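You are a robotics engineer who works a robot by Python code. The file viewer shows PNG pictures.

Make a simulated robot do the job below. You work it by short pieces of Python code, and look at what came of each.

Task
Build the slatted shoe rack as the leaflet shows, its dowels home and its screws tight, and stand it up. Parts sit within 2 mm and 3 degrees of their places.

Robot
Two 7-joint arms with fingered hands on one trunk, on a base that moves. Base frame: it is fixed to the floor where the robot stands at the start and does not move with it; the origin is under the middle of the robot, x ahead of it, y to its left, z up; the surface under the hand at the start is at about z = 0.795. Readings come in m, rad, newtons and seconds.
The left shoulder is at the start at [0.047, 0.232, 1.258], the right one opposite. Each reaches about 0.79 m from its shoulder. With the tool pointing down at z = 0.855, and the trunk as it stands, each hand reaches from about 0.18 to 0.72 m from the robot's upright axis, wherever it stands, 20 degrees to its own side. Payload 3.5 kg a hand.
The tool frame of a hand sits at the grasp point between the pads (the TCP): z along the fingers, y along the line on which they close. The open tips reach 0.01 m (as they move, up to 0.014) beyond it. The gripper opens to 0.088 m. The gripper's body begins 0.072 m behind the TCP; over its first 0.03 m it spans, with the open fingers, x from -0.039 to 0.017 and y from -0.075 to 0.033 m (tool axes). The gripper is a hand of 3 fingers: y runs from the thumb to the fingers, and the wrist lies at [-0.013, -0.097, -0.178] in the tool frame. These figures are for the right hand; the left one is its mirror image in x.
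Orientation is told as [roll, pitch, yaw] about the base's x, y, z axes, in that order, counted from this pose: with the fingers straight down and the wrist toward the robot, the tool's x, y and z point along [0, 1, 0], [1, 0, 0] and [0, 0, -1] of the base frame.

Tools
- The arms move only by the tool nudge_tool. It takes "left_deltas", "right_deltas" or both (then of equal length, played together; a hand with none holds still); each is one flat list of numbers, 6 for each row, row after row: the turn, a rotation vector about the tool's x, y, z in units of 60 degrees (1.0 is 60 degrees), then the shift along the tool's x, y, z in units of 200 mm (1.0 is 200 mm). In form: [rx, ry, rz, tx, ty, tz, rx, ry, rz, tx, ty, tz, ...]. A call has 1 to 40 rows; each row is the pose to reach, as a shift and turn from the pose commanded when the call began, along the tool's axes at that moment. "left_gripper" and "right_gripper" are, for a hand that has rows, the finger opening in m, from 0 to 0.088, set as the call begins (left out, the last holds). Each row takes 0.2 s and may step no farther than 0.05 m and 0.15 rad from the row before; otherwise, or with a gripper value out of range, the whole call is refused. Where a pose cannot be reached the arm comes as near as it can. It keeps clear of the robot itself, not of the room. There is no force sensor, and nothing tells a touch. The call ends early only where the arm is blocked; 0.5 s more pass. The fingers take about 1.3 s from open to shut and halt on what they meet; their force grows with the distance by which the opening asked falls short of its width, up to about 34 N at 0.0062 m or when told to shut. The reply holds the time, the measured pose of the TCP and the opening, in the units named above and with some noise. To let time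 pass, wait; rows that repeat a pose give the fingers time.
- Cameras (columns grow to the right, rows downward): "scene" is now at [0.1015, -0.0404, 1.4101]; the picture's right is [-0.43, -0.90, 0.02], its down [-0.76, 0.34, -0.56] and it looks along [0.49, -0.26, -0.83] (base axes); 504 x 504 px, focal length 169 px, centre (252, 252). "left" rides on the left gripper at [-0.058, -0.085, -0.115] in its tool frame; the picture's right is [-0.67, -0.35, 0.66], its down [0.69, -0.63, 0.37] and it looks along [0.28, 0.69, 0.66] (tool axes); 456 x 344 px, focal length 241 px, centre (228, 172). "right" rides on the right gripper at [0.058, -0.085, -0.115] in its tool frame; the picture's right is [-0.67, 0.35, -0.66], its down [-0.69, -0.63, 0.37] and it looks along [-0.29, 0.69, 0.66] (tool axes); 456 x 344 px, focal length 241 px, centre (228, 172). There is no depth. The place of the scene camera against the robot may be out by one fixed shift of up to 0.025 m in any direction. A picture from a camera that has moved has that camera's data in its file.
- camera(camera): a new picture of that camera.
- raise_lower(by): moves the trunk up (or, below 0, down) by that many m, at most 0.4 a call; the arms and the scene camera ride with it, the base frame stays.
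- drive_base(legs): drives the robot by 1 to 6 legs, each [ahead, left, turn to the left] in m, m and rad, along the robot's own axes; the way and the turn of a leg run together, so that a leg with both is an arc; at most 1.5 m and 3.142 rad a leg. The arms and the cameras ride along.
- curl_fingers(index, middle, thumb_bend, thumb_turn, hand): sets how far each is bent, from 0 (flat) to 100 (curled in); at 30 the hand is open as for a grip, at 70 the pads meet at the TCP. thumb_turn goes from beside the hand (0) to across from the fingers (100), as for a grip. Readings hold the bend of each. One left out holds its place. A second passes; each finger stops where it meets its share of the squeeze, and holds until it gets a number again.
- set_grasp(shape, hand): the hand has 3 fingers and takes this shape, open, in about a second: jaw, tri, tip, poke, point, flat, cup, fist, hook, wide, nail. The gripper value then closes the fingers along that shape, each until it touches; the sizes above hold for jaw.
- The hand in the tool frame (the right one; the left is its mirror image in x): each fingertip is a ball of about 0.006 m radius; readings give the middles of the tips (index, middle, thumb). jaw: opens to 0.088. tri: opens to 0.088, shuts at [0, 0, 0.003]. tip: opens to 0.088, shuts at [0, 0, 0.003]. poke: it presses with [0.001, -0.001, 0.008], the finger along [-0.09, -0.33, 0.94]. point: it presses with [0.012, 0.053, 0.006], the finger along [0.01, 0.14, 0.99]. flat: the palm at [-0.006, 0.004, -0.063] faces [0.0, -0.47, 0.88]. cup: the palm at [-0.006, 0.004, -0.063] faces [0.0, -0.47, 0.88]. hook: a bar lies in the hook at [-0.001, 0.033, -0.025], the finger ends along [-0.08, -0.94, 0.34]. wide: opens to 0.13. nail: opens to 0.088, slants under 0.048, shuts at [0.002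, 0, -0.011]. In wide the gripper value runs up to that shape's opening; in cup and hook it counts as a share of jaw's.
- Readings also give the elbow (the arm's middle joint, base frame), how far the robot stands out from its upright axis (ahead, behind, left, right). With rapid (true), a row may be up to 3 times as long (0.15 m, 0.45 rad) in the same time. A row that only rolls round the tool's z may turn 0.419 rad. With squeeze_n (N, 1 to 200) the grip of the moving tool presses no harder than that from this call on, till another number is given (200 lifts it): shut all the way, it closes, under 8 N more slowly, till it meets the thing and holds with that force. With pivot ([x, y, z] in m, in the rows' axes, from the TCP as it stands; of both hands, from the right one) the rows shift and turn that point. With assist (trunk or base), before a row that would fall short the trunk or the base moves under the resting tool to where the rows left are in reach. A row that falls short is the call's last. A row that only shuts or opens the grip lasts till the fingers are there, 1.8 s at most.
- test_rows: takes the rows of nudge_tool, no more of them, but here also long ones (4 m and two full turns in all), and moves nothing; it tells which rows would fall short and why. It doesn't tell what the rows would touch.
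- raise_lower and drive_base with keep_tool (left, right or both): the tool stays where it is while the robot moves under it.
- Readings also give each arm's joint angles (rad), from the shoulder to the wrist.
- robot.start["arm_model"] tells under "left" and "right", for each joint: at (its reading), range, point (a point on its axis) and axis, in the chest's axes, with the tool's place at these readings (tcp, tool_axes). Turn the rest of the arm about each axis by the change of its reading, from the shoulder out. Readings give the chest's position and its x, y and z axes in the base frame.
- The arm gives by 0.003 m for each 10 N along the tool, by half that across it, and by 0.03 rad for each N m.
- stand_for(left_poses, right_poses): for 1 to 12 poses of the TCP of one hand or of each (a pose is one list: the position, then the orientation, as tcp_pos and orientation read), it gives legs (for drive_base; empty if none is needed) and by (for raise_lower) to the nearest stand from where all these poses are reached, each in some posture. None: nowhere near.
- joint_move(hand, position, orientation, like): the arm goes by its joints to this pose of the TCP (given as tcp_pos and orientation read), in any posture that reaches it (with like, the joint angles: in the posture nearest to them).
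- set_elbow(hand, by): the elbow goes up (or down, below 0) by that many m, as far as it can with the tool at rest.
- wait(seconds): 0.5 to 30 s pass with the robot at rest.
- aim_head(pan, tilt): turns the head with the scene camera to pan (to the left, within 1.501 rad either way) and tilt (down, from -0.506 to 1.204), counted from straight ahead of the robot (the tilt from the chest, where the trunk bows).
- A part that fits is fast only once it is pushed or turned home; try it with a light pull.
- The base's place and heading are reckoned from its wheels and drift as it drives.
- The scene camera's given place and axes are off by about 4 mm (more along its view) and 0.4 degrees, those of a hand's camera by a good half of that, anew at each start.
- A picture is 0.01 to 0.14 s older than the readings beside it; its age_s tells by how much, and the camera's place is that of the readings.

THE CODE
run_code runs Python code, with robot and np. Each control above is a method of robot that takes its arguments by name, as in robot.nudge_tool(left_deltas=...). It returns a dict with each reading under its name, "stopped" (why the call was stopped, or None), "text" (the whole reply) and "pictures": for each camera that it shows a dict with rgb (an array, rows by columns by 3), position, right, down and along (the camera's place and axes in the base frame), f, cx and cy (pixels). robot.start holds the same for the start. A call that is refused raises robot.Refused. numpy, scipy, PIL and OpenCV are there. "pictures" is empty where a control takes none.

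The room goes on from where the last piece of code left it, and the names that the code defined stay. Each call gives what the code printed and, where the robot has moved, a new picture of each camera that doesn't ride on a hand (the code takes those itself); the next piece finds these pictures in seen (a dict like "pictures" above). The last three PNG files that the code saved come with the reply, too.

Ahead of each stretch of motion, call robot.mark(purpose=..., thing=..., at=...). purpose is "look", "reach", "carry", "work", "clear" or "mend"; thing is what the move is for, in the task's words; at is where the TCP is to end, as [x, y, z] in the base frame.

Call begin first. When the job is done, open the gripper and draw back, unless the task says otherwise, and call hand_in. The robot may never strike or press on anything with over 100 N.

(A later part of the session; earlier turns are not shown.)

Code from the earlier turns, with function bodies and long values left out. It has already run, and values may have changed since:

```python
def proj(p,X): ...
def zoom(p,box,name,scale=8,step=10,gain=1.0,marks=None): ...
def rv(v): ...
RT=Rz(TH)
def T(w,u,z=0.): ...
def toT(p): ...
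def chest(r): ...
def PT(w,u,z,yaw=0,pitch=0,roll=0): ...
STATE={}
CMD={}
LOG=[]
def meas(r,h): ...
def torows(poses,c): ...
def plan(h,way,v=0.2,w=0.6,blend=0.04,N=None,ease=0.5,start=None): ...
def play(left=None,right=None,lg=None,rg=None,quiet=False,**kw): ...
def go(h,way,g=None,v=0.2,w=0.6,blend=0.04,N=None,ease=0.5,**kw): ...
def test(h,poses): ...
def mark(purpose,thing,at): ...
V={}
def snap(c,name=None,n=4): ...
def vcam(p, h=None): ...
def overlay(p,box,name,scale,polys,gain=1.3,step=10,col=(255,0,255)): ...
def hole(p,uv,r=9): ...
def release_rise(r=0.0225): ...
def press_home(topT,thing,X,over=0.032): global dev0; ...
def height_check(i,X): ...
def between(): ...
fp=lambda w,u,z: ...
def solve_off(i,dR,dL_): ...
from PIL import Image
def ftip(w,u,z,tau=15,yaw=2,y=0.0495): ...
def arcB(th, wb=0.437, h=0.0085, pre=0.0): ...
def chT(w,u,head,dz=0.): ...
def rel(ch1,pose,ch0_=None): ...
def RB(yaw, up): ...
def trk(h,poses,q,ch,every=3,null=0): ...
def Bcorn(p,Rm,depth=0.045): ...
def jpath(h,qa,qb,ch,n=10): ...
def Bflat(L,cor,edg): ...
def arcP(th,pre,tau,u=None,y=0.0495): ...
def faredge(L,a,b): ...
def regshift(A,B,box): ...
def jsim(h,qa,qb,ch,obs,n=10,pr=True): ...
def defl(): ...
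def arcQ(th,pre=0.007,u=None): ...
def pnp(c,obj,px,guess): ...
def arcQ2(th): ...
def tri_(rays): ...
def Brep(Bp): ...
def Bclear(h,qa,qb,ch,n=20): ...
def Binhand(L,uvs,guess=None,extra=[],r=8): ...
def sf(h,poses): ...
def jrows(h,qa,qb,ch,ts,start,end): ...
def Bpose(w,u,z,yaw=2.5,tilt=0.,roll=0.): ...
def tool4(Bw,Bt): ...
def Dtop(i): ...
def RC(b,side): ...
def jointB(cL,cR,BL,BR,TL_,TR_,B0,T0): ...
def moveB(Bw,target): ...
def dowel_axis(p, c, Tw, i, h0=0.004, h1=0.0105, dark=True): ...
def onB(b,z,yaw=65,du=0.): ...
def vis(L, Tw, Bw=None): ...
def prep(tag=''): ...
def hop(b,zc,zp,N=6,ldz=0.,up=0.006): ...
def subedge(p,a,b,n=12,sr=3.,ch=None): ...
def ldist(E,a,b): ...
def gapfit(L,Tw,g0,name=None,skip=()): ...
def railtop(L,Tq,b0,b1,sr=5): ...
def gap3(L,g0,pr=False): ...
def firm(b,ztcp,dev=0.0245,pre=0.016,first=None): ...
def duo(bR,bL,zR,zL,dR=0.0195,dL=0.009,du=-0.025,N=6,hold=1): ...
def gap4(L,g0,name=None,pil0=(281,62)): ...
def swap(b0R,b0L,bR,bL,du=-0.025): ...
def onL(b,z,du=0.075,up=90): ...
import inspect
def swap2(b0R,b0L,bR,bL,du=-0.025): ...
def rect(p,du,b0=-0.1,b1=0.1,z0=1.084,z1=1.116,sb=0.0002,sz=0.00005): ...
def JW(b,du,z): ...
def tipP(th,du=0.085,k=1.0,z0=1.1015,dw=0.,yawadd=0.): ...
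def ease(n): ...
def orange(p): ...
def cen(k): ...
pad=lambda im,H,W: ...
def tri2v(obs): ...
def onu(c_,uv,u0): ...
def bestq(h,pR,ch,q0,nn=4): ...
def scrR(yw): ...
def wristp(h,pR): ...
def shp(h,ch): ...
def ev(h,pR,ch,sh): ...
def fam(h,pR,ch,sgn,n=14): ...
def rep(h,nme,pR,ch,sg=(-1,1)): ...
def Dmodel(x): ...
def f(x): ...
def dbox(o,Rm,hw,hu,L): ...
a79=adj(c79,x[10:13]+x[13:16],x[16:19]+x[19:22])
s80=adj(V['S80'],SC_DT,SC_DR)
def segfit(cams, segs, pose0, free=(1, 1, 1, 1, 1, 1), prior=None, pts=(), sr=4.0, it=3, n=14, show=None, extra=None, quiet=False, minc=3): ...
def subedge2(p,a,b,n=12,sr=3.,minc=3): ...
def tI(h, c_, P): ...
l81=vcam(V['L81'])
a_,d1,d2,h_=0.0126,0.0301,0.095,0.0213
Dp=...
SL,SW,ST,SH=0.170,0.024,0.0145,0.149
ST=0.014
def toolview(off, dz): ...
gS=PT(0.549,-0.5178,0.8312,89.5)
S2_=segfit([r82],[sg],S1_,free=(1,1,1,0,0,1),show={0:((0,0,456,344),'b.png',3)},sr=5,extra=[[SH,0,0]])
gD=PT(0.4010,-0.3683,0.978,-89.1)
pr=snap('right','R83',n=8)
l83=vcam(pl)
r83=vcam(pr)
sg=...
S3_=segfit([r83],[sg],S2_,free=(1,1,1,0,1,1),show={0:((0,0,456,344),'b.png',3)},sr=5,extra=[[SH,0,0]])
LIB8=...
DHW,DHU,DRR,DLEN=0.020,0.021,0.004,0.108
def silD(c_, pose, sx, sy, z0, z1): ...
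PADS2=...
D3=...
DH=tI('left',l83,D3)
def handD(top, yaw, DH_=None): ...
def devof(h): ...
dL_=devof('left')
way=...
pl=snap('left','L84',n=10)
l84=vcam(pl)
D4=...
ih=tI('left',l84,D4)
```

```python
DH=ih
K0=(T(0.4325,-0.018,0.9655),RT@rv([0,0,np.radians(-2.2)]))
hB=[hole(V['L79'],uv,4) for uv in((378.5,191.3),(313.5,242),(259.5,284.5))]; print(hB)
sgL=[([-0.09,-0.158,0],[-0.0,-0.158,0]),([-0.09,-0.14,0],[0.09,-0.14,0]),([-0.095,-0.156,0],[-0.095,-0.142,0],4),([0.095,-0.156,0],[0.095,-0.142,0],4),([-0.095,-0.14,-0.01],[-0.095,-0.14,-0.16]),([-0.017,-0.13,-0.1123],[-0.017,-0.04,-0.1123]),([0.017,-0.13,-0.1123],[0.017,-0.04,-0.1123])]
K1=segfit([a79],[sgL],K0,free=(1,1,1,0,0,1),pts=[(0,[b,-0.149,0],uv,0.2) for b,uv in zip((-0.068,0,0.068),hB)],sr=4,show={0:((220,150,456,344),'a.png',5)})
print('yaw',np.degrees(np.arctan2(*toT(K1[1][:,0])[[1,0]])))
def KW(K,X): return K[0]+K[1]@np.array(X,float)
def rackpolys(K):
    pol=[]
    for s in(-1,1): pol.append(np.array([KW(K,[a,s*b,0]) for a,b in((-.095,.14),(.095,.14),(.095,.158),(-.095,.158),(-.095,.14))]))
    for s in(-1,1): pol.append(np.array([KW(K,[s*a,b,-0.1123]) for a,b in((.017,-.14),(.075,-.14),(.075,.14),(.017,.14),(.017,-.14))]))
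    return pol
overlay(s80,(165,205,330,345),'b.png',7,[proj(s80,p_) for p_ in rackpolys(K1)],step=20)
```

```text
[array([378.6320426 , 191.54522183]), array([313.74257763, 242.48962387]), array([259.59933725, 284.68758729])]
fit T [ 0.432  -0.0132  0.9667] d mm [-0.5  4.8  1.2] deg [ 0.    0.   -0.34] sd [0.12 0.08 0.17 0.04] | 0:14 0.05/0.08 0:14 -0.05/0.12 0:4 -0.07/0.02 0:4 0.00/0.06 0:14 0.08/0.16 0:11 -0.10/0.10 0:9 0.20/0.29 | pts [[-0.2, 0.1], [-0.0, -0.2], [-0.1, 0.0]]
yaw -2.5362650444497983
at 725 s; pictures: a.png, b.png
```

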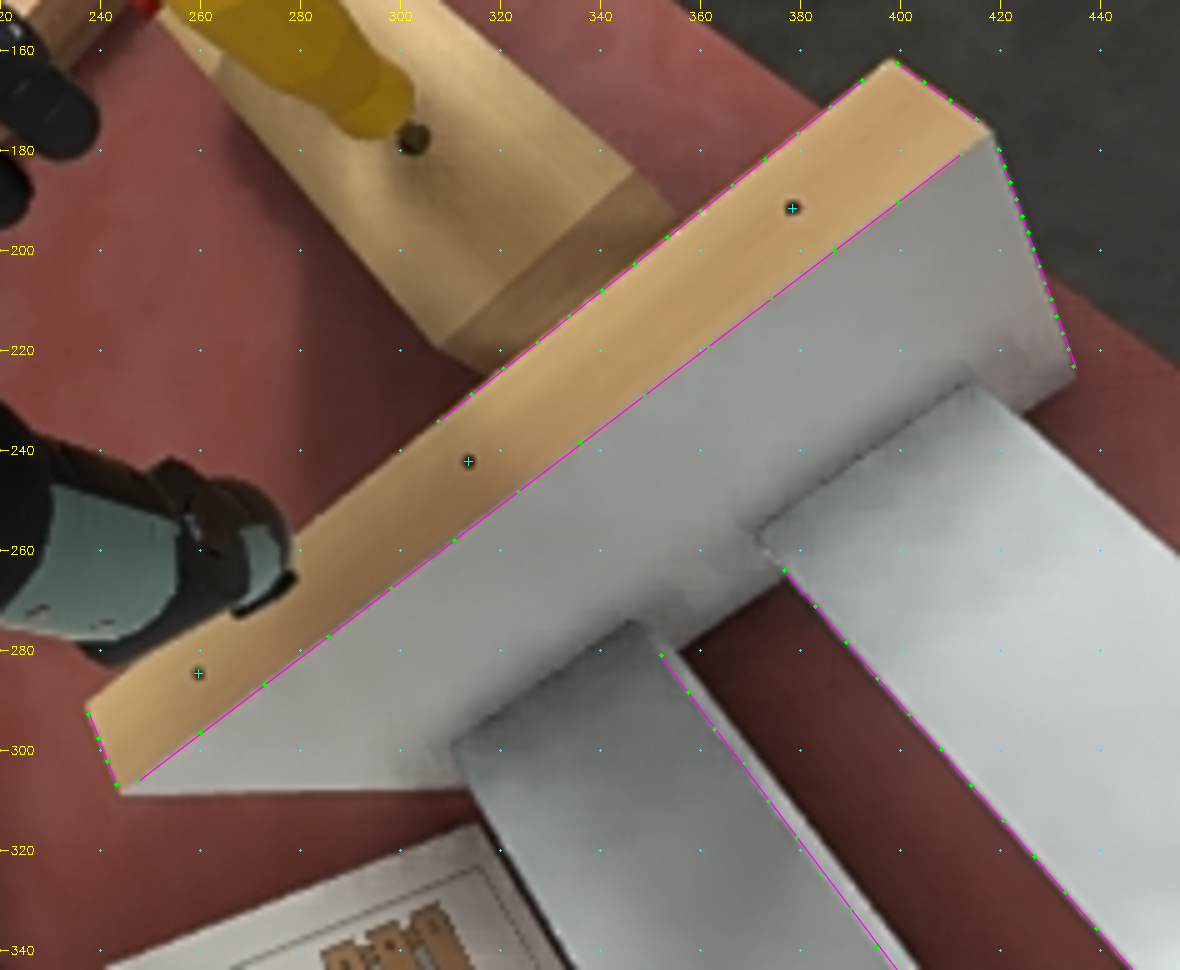

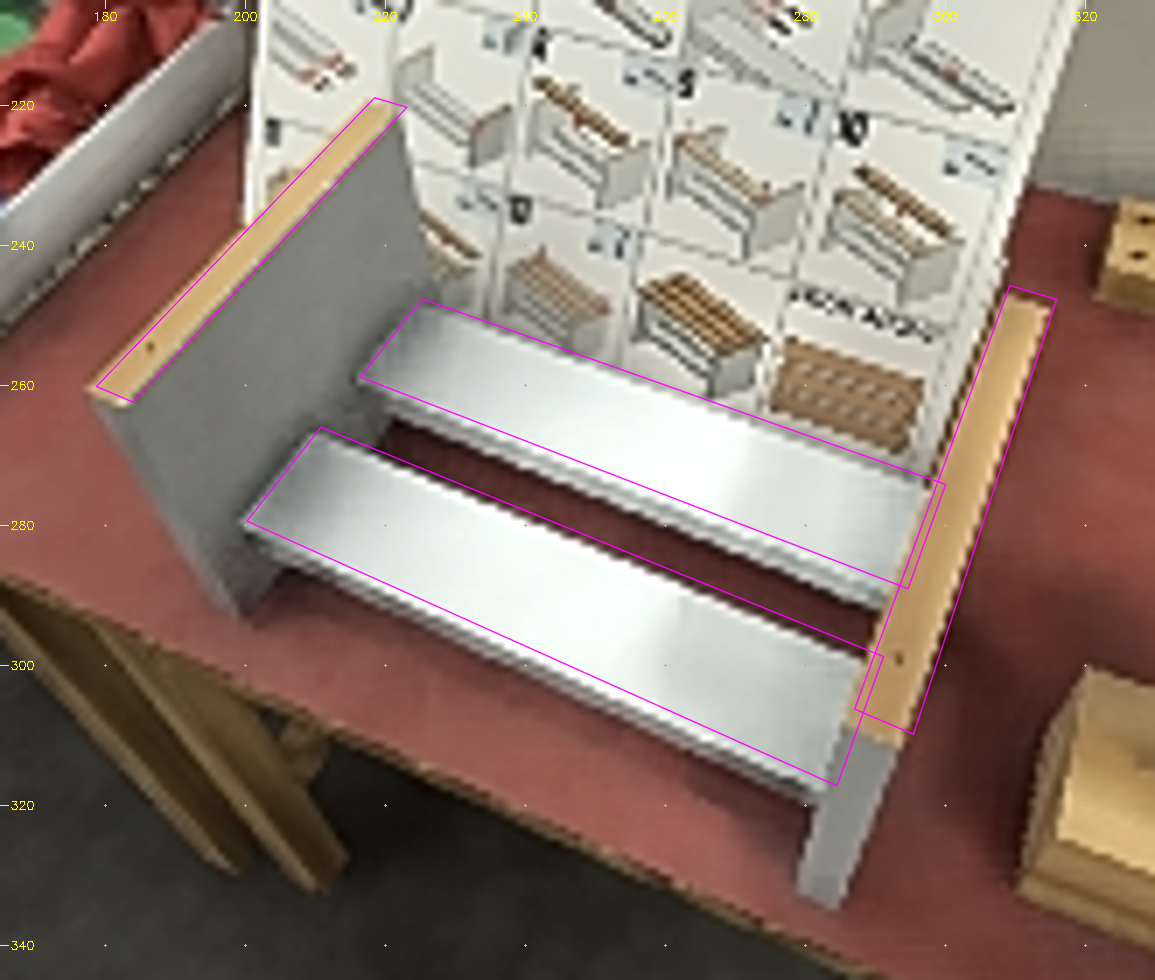

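```python
DLn=0.224
SHt=tI('right',r83,S3_)
RS_K=np.array([[0,1,0],[-1,0,0],[0,0,1]],float)   # slat axes in rack axes: x=-y_rack, y=x_rack
def slatAt(K,b,dz): return (KW(K,[b,0,ST+dz]),K[1]@RS_K)
def handS(P,S_=None): S_=S_ or SHt; Rh=P[1]@S_[1].T; return (P[0]-Rh@S_[0],Rh)
def tipD(w,u,z,yaw=-90): return handD(T(w,u,z+DLn),yaw)
waitL=tipD(0.46,0.27,0.93,-90)
PL=plan('left',[tipD(0.415,-0.362,0.95,-90),tipD(0.455,-0.30,1.005),tipD(0.46,-0.15,1.015),tipD(0.46,0.20,1.01),waitL],v=0.23,blend=0.05)
hov1=handS(slatAt(K1,-0.068,0.028)); p0_,R0_=CMD['right']
PR=[CMD['right']]*4+plan('right',[(p0_+[0,0,0.03],R0_),PT(0.55,-0.505,0.96,76),PT(0.55,-0.44,1.04,45),PT(0.50,-0.27,1.05,12),PT(0.40,-0.07,1.035,0),hov1],v=0.2,w=0.55,blend=0.05)
print(len(PL),len(PR),toT(hov1[0]))
r=robot.test_rows(left_deltas=torows(CMD['left'],PL+PL[-1:]*(len(PR)-len(PL))),right_deltas=torows(CMD['right'],PR)) if False else None
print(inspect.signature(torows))
test('left',PL); 
trk('left',PL,np.array(STATE['left_joint angles']),chest(STATE),every=4);
trk('right',PR,np.array(STATE['right_joint angles']),chest(STATE),every=4);
def slatpts(P): 
    o=P[0]+P[1]@SHt[0]; Rm=P[1]@SHt[1]; return np.array([o+Rm@np.array([a,b,-ST]) for a in np.linspace(-SL,SL,35) for b in(-SW,0,SW)])
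def ydist(X): t=toT(X); return np.hypot(np.maximum(np.hypot(t[:,0]-0.397,t[:,1]+0.285)-0.015,0),np.maximum(t[:,2]-0.993,0)).min()
print('slat to yellow',min(ydist(slatpts(P_)) for P_ in PR),'tip to yellow',min(ydist(np.array([P_[0]+P_[1]@(DH[0]+DH[1]@np.array([0,0,-z])) for z in(0.224,0.18,0.12)])) for P_ in PL))
print('slat to driver',min(np.linalg.norm(slatpts(PR[i])[:,None]-np.array([PL[min(i,len(PL)-1)][0]+PL[min(i,len(PL)-1)][1]@(DH[0]+DH[1]@np.array([0,0,-z])) for z in(0.224,0.18,0.12,0.06)])[None],axis=2).min() for i in range(len(PR))))
```

```text
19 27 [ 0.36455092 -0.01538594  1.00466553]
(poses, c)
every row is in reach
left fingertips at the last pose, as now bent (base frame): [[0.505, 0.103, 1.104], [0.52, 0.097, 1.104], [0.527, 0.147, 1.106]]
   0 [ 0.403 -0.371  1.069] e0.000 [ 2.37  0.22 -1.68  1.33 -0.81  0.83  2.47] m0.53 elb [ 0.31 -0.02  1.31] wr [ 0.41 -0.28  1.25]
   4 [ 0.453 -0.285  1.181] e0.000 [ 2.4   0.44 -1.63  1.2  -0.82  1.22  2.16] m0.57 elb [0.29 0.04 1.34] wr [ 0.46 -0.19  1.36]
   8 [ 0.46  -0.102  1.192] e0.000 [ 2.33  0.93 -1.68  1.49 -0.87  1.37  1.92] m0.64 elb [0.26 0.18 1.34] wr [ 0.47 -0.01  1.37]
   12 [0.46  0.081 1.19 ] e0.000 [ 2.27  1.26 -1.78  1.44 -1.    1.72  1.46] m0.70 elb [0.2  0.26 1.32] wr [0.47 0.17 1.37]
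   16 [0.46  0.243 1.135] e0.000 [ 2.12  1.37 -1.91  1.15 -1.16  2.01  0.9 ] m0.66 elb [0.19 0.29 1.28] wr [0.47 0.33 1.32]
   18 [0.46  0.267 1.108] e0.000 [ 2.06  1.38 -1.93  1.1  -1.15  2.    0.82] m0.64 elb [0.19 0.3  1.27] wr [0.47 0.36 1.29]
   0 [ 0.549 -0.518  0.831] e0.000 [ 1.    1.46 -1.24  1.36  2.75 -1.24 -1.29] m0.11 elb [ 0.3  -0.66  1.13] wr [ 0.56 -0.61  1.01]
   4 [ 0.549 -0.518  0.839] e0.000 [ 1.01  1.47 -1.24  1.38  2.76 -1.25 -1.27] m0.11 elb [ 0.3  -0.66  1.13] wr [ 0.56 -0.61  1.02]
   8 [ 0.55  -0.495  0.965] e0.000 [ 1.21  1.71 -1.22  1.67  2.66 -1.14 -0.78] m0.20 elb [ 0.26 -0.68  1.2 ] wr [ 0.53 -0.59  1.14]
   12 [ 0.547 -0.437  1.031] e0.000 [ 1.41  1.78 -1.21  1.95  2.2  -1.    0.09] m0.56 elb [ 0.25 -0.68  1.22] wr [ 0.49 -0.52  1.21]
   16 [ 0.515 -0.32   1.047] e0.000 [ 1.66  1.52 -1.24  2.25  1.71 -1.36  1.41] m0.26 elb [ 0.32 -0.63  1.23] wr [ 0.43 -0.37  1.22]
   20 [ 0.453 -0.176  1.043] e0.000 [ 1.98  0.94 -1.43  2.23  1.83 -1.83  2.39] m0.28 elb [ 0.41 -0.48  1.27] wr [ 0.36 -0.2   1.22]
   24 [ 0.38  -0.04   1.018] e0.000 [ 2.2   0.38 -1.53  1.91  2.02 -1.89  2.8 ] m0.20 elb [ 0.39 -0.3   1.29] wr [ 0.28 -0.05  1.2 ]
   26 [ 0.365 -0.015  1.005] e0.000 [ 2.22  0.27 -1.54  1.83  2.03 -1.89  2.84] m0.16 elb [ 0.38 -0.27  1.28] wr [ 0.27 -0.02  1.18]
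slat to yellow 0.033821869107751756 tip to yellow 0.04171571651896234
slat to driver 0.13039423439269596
at 725 s; pictures: scene
```

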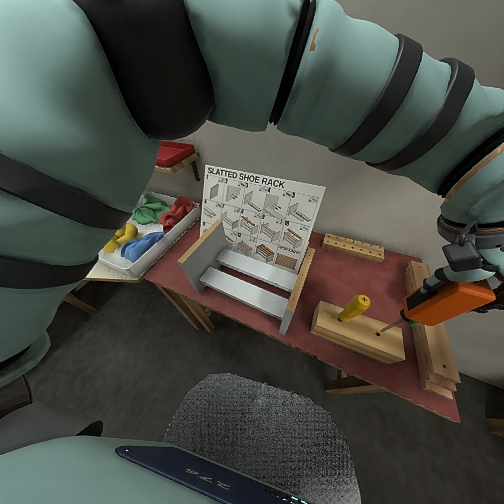

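```python
lift=plan('right',[(p0_+[0,0,0.03],R0_)],N=5)
mark('carry','power driver (left hand) and first slat (right hand)',waitL[0])
play(left=PL,right=[CMD['right']]*(len(PL)-5)+lift)
print(STATE['left_fingertips'],STATE['right_fingertips'])
pr=snap('right','R85',n=8); r85=vcam(pr); pl=snap('left','L85',n=8); l85=vcam(pl)
SGH=[([-0.12,SW,0],[-0.03,SW,0]),([0.10,SW,0],[0.165,SW,0],6),([-0.10,-SW,0],[-0.02,-SW,0]),([0.06,-SW,0],[0.10,-SW,0],5),([SL,0.02,0],[SL,0.005,0],5),([-0.09,-SW,-ST],[-0.02,-SW,-ST],8)]
def inhandP(c_,S_): return (c_['tool'][0]+c_['tool'][1]@S_[0],c_['tool'][1]@S_[1])
S4_=segfit([r85],[SGH],inhandP(r85,SHt),prior=[.002]*3+[.03]*3,show={0:((0,0,456,344),'b.png',3)},sr=6,extra=[[SH,0,0]])
print('slat in tool',tI('right',r85,S4_[0]).round(4),'tilt',toT(S4_[1][:,2]).round(4))
Image.fromarray(np.clip(pl['rgb']*1.2,0,255).astype(np.uint8)).resize((1368,1032),Image.BICUBIC).save('l.png')
```

```text
left t=730.2 T [0.4601 0.2686 1.1069] rpy [  0.9   1.5 -89.4] dev mm [ 0.2  1.5 -1. ] deg [-0.07 -0.2   0.13] grip 0.0349 elb [0.18 0.3  1.27] q [ 2.05  1.4  -1.91  1.13 -1.16  1.99  0.84] 
right t=730.2 T [ 0.549  -0.5151  0.8632] rpy [-0.1  0.3 89.8] dev mm [-0.   2.7  2. ] deg [-0.34 -0.06  0.27] grip 0.041 elb [ 0.29 -0.66  1.14] q [ 0.99  1.51 -1.16  1.42  2.73 -1.3  -1.2 ] 
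[[-0.0073, 0.0226, 0.0031], [0.0083, 0.023, 0.0032], [0.0, -0.0275, 0.0021]] [[0.0085, 0.0271, 0.0034], [-0.0082, 0.0264, 0.0034], [0.0001, -0.0277, 0.0032]]
fit T [ 0.5453 -0.5163  0.8667] d mm [ 1.4 -0.5 -0.6] deg [ 0.37 -0.25  0.62] sd [1.1  0.19 0.29 0.2  0.13 0.09] | 0:14 0.00/0.06 0:6 0.04/0.13 0:14 0.01/0.04 0:5 -0.08/0.05 0:5 -0.01/0.09 0:8 0.00/0.03 | pts []
slat in tool [ 0.0037 -0.0013 -0.0035] tilt [-0.0033 -0.0055  1.    ]
at 730 s; pictures: scene, b.png, l.png
```

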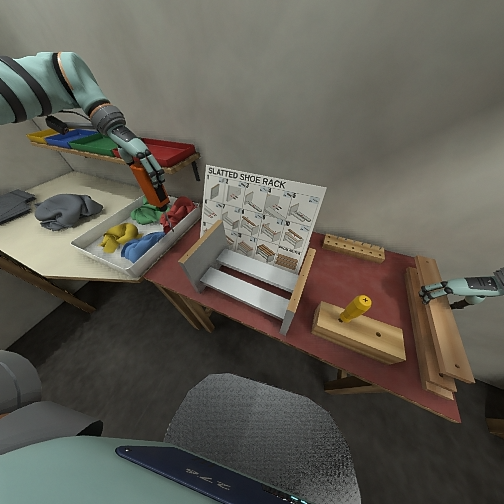

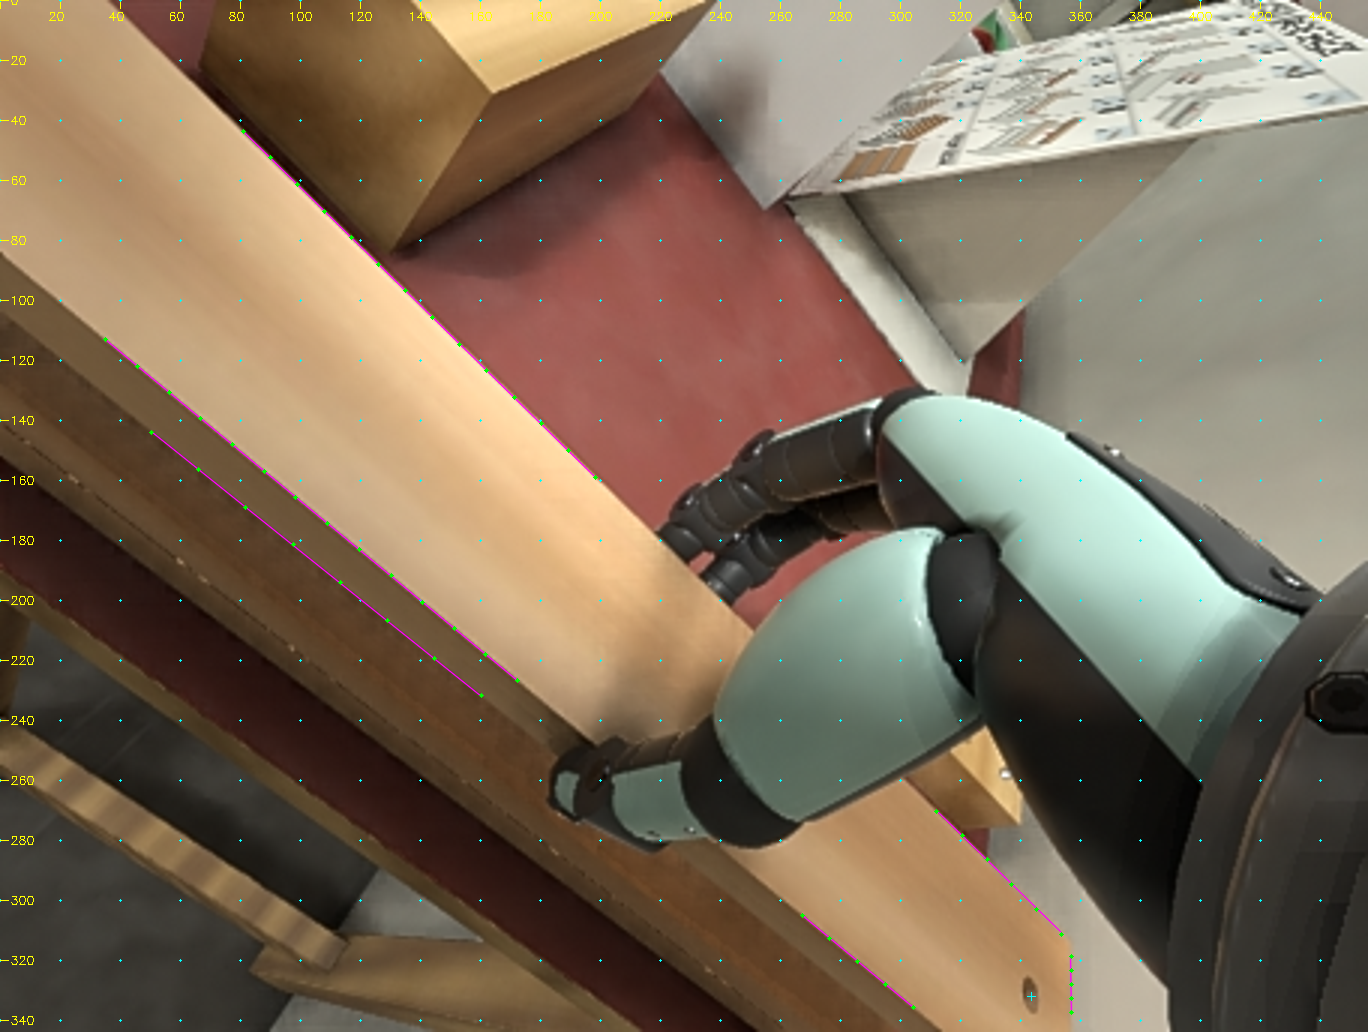

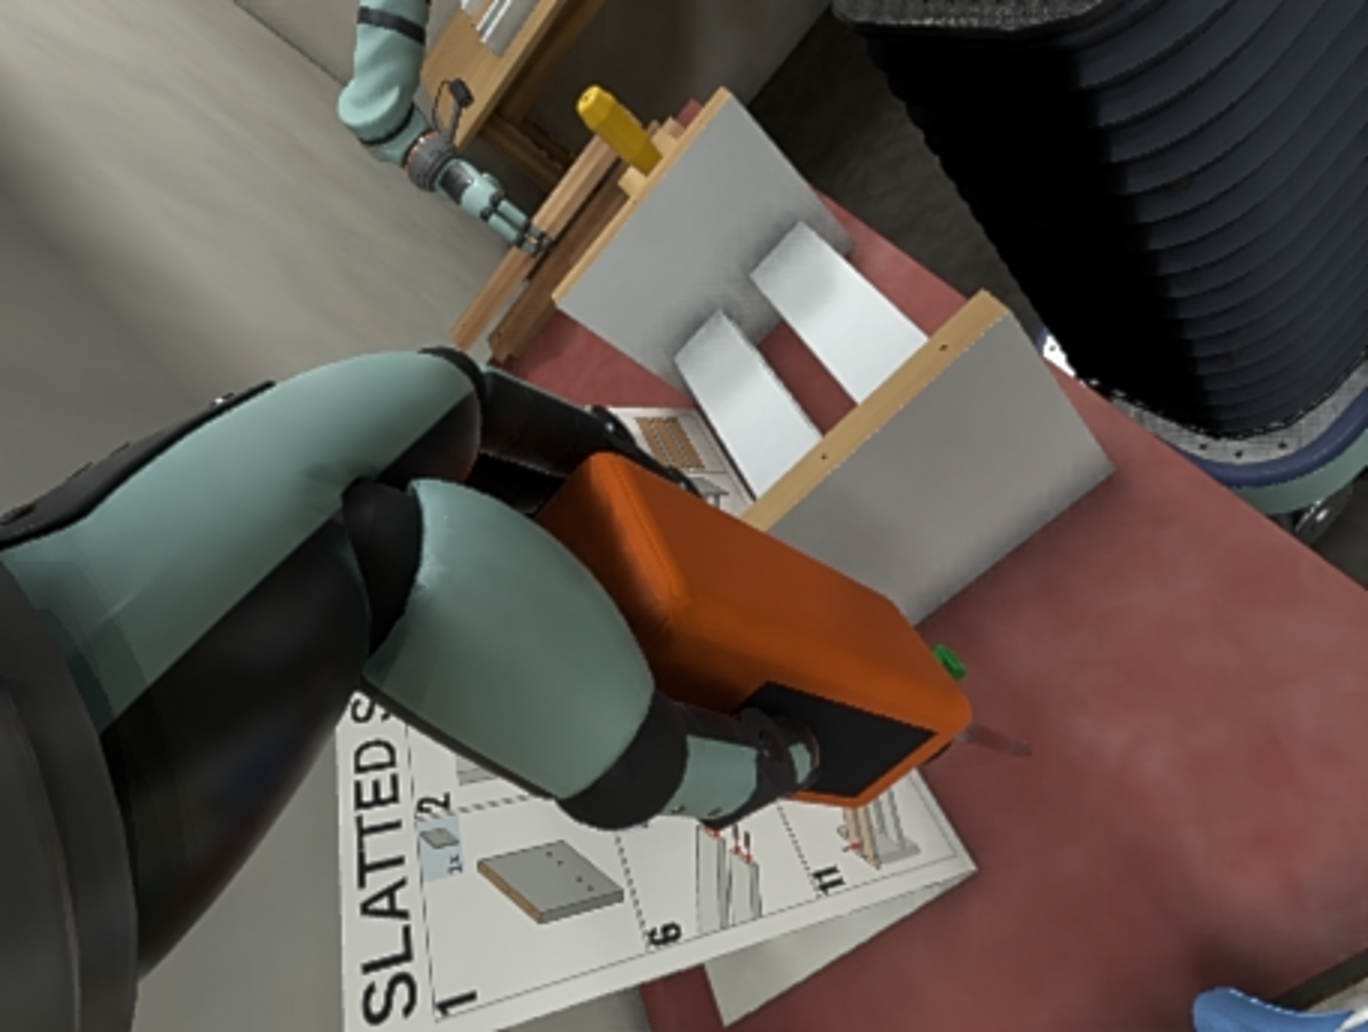

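```python
def fitD(c_,DH_,show=None,tip=None):
    D=inhandP(c_,DH_)
    for it in range(2): D=segfit([c_],[PADS2+[silD(c_,D,-1,-1,-0.012,-0.09)]],D,prior=[.003,.003,.003]+[.05,.05,.1],sr=7 if it==0 else 3,quiet=it==0,show=show if it else None,extra=[[0,0,-DLn]],pts=[(0,[0,0,-DLn],tip,0.3)] if tip is not None else ())
    ih=tI('left',c_,D); print('top in tool',ih[0].round(4),'axis in tool',(-ih[1][:,2]).round(3),'axis T',toT(D[1][:,2]).round(3),'tip T',toT(D[0]-D[1][:,2]*DLn).round(4)); return ih,D
DH,_=fitD(l85,DH,show={0:((190,140,360,290),'a.png',6)})
SHt=tI('right',r85,S4_)
hov1=handS(slatAt(K1,-0.068,0.026))
PR=plan('right',[PT(0.55,-0.505,0.96,76),PT(0.55,-0.44,1.04,45),PT(0.50,-0.27,1.05,12),PT(0.40,-0.07,1.035,0),hov1],v=0.2,w=0.55,blend=0.05)
r=test('right',PR)
if 'every row' in r['text']:
    mark('carry','first slat',hov1[0]); play(right=PR)
    pr=snap('right','R86',n=10); pl=snap('left','L86',n=10)
    Image.fromarray(np.clip(pr['rgb']*1.1,0,255).astype(np.uint8)).resize((1368,1032),Image.BICUBIC).save('r.png')
    Image.fromarray(np.clip(pl['rgb']*1.2,0,255).astype(np.uint8)).resize((1368,1032),Image.BICUBIC).save('l.png')
```

```text
fit T [0.4454 0.2973 1.1896] d mm [-0.4  1.1  1. ] deg [-0.37 -0.09  0.65] sd [0.72 1.3  1.9  0.44 0.24 0.48] | 0:4 0.01/0.90 0:6 0.15/0.94 0:10 0.01/0.08 0:10 0.01/0.95 | pts []
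top in tool [-0.0132 -0.0312 -0.0821] axis in tool [0.067 0.142 0.988] axis T [-0.082  0.114  0.99 ] tip T [0.4638 0.2719 0.9678]
every row is in reach
right fingertips at the last pose, as now bent (base frame): [[0.373, -0.119, 1.0], [0.367, -0.134, 1.0], [0.318, -0.108, 1.0]]
right t=735.8 T [ 0.3646 -0.0106  1.0029] rpy [-0.3  0.7 -3.2] dev mm [-0.4  3.4 -0.3] deg [-0.34  0.06  0.09] grip 0.0404 elb [ 0.37 -0.27  1.29] q [ 2.21  0.26 -1.54  1.83  2.04 -1.9   2.85]
at 736 s; pictures: scene, a.png, r.png, l.png
```

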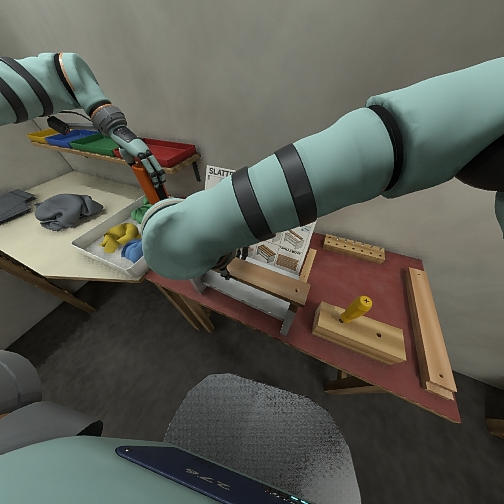

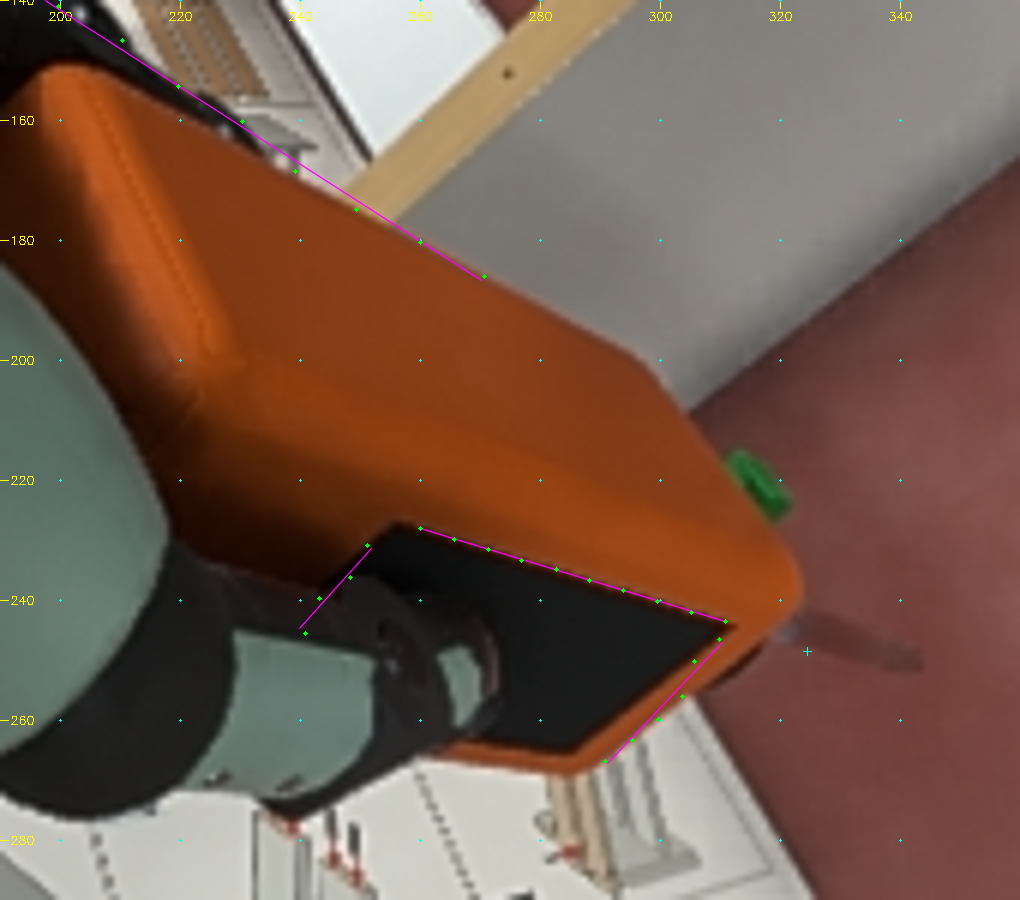

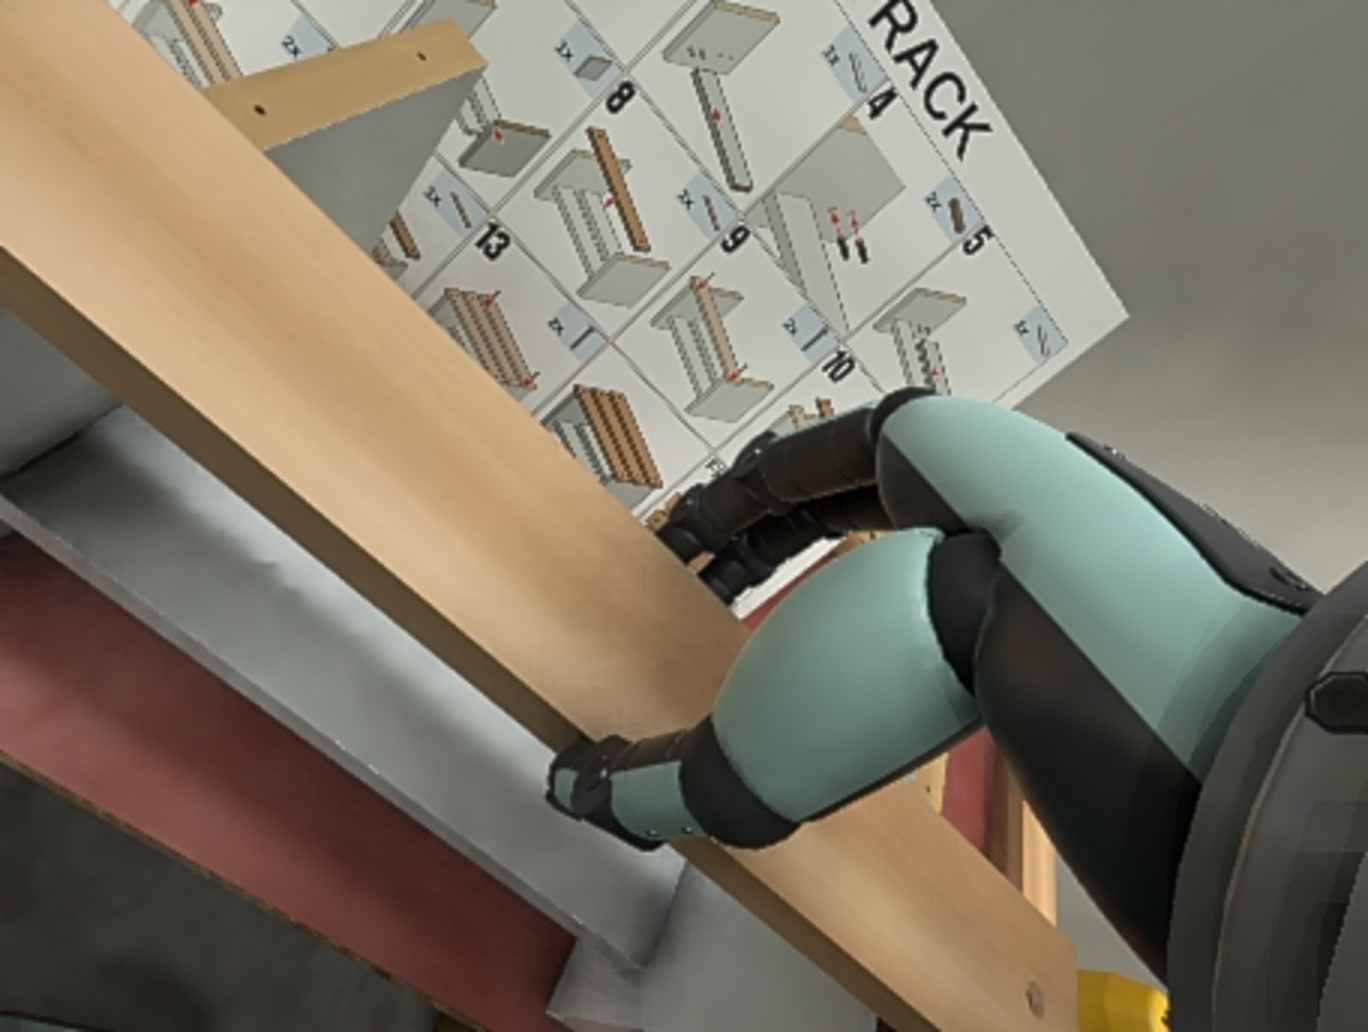

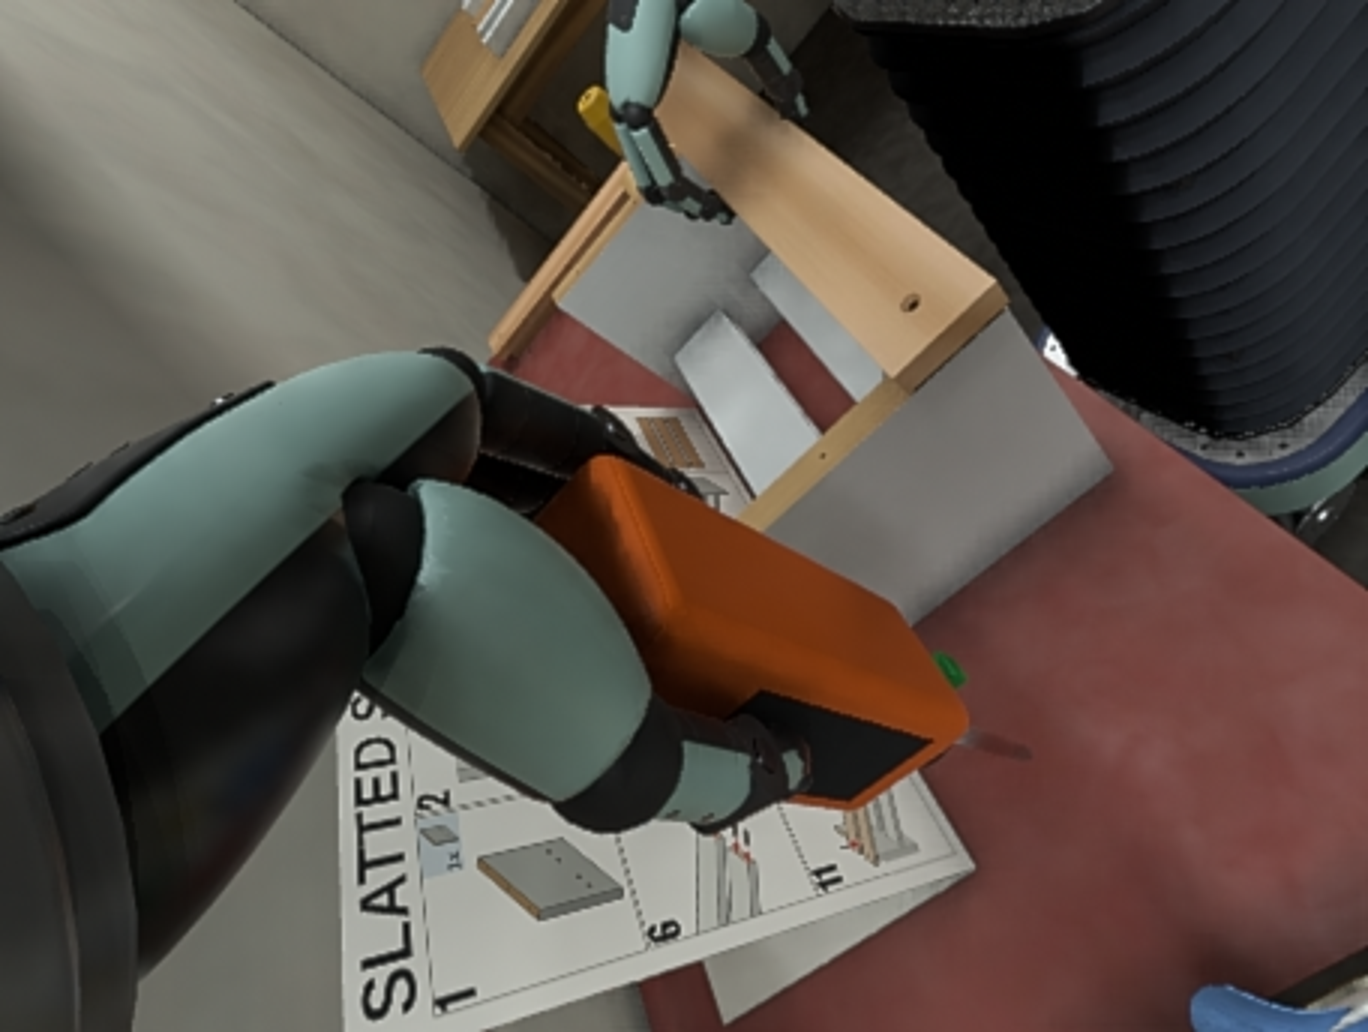

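```python
DH=ih
for e in LOG[-6:]: print(e['clock'],e['left_grip_width'],e['left_bend'],e['left_fingertips'])
def orangepic(c_):
    a=np.asarray(c_['rgb'],float); r,g,b=a[...,0],a[...,1],a[...,2]; s=(r-b)/(r+b+12)
    q=dict(c_); q['rgb']=np.repeat((np.clip((s-0.15)/0.55,0,1)*200)[...,None],3,2); return q
def redpic(c_):
    a=np.asarray(c_['rgb'],float); q=dict(c_); q['rgb']=np.repeat((a[...,0]-a[...,2])[...,None],3,2); return q
def fitD(c_,DH_,show=None,tip=None,sr=5):
    D=inhandP(c_,DH_); c2=redpic(c_); c3=orangepic(c_)
    for it in range(3):
        D=segfit([c2,c3],[PADS2,[silD(c_,D,-1,-1,-0.012,-0.09)]],D,prior=[.001,.001,.001]+[.02,.02,.1],sr=sr if it==0 else 3,quiet=it<2,it=2,minc=8,pts=[(0,[0,0,-DLn],tip,0.3)] if tip is not None else ())
    ih=tI('left',c_,D); print('top in tool',ih[0].round(4),'axis in tool',(-ih[1][:,2]).round(3),'twist %.1f'%np.degrees(np.arctan2(-ih[1][1,0],ih[1][0,0])),'axis T',toT(D[1][:,2]).round(3),'tip T',toT(D[0]-D[1][:,2]*DLn).round(4),'px',proj(c_,D[0]-D[1][:,2]*DLn).round(1))
    if show: overlay(c_,show[0],show[1],show[2],[proj(c_,[KW(D,s_[0]),KW(D,s_[1])]) for s_ in PADS2+[silD(c_,D,-1,-1,-0.012,-0.09),([0,0,-0.17],[0,0,-DLn])]],step=20)
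    return ih,D
l86=vcam(V['L86']); r86=vcam(V['R86'])
h4,_=fitD(l84,DH); h5,_=fitD(l85,h4,show=((190,140,360,290),'a.png',6)); h6,_=fitD(l86,h5,show=((190,140,360,290),'b.png',6))
```

```text
719.8 0.0714 [38.0, 38.0, 37.0, 98.0] [[-0.0087, 0.0415, 0.0042], [0.0067, 0.0408, 0.0033], [-0.0004, -0.041, 0.0028]]
721.3 0.0714 [38.0, 38.0, 37.0, 98.0] [[-0.0087, 0.0415, 0.0042], [0.0067, 0.0408, 0.0033], [-0.0004, -0.041, 0.0028]]
723.0 0.0386 [54.0, 52.0, 51.0, 100.0] [[-0.0079, 0.0228, 0.0032], [0.0063, 0.0258, 0.0037], [-0.0003, -0.0295, 0.0025]]
725.4 0.0349 [55.0, 55.0, 55.0, 100.0] [[-0.008, 0.022, 0.0035], [0.0083, 0.023, 0.0032], [0.0016, -0.0272, 0.0019]]
730.2 0.0349 [55.0, 55.0, 55.0, 100.0] [[-0.0073, 0.0226, 0.0031], [0.0083, 0.023, 0.0032], [0.0, -0.0275, 0.0021]]
735.8 0.0349 [55.0, 55.0, 56.0, 100.0] [[-0.0083, 0.022, 0.0033], [0.0068, 0.0224, 0.0032], [0.0023, -0.0269, 0.002]]
fit T [ 0.4012 -0.3665  1.1082] d mm [-0.1  0.2  0.3] deg [-0.06 -0.04  0.08] sd [0.3  0.54 0.81 0.18 0.23 0.31] | 0:4 0.00/0.11 0:6 -0.00/0.07 0:10 0.02/0.16 1:10 -0.05/0.60 | pts []
top in tool [-0.0002 -0.0047 -0.0469] axis in tool [-0.006  0.031  1.   ] twist -1.3 axis T [ 0.001 -0.002  1.   ] tip T [ 0.4011 -0.3661  0.8842] px [339.3 250.7]
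fit T [0.4605 0.2724 1.1535] d mm [ 0.1 -0.1 -0.1] deg [ 0.02  0.04 -0.04] sd [0.34 0.53 0.77 0.19 0.21 0.26] | 0:3 -0.08/0.14 0:6 0.01/0.18 0:10 -0.00/0.09 1:10 0.06/0.65 | pts []
top in tool [ 0.0012 -0.0051 -0.0464] axis in tool [-0.021  0.029  0.999] twist 0.6 axis T [0.006 0.001 1.   ] tip T [0.4592 0.272  0.9295] px [341.3 250.4]
fit T [0.4618 0.2737 1.1527] d mm [ 0.5 -0.2 -0.4] deg [0.07 0.31 0.07] sd [0.34 0.55 0.82 0.2  0.21 0.28] | 0:3 -0.04/0.14 0:6 0.02/0.23 0:10 -0.02/0.09 1:10 0.04/0.64 | pts []
top in tool [ 0.0025 -0.0046 -0.046 ] axis in tool [-0.026  0.021  0.999] twist -1.6 axis T [ 0.011 -0.005  1.   ] tip T [0.4593 0.2749 0.9287] px [342.1 251.5]
at 736 s; pictures: a.png, b.png
```

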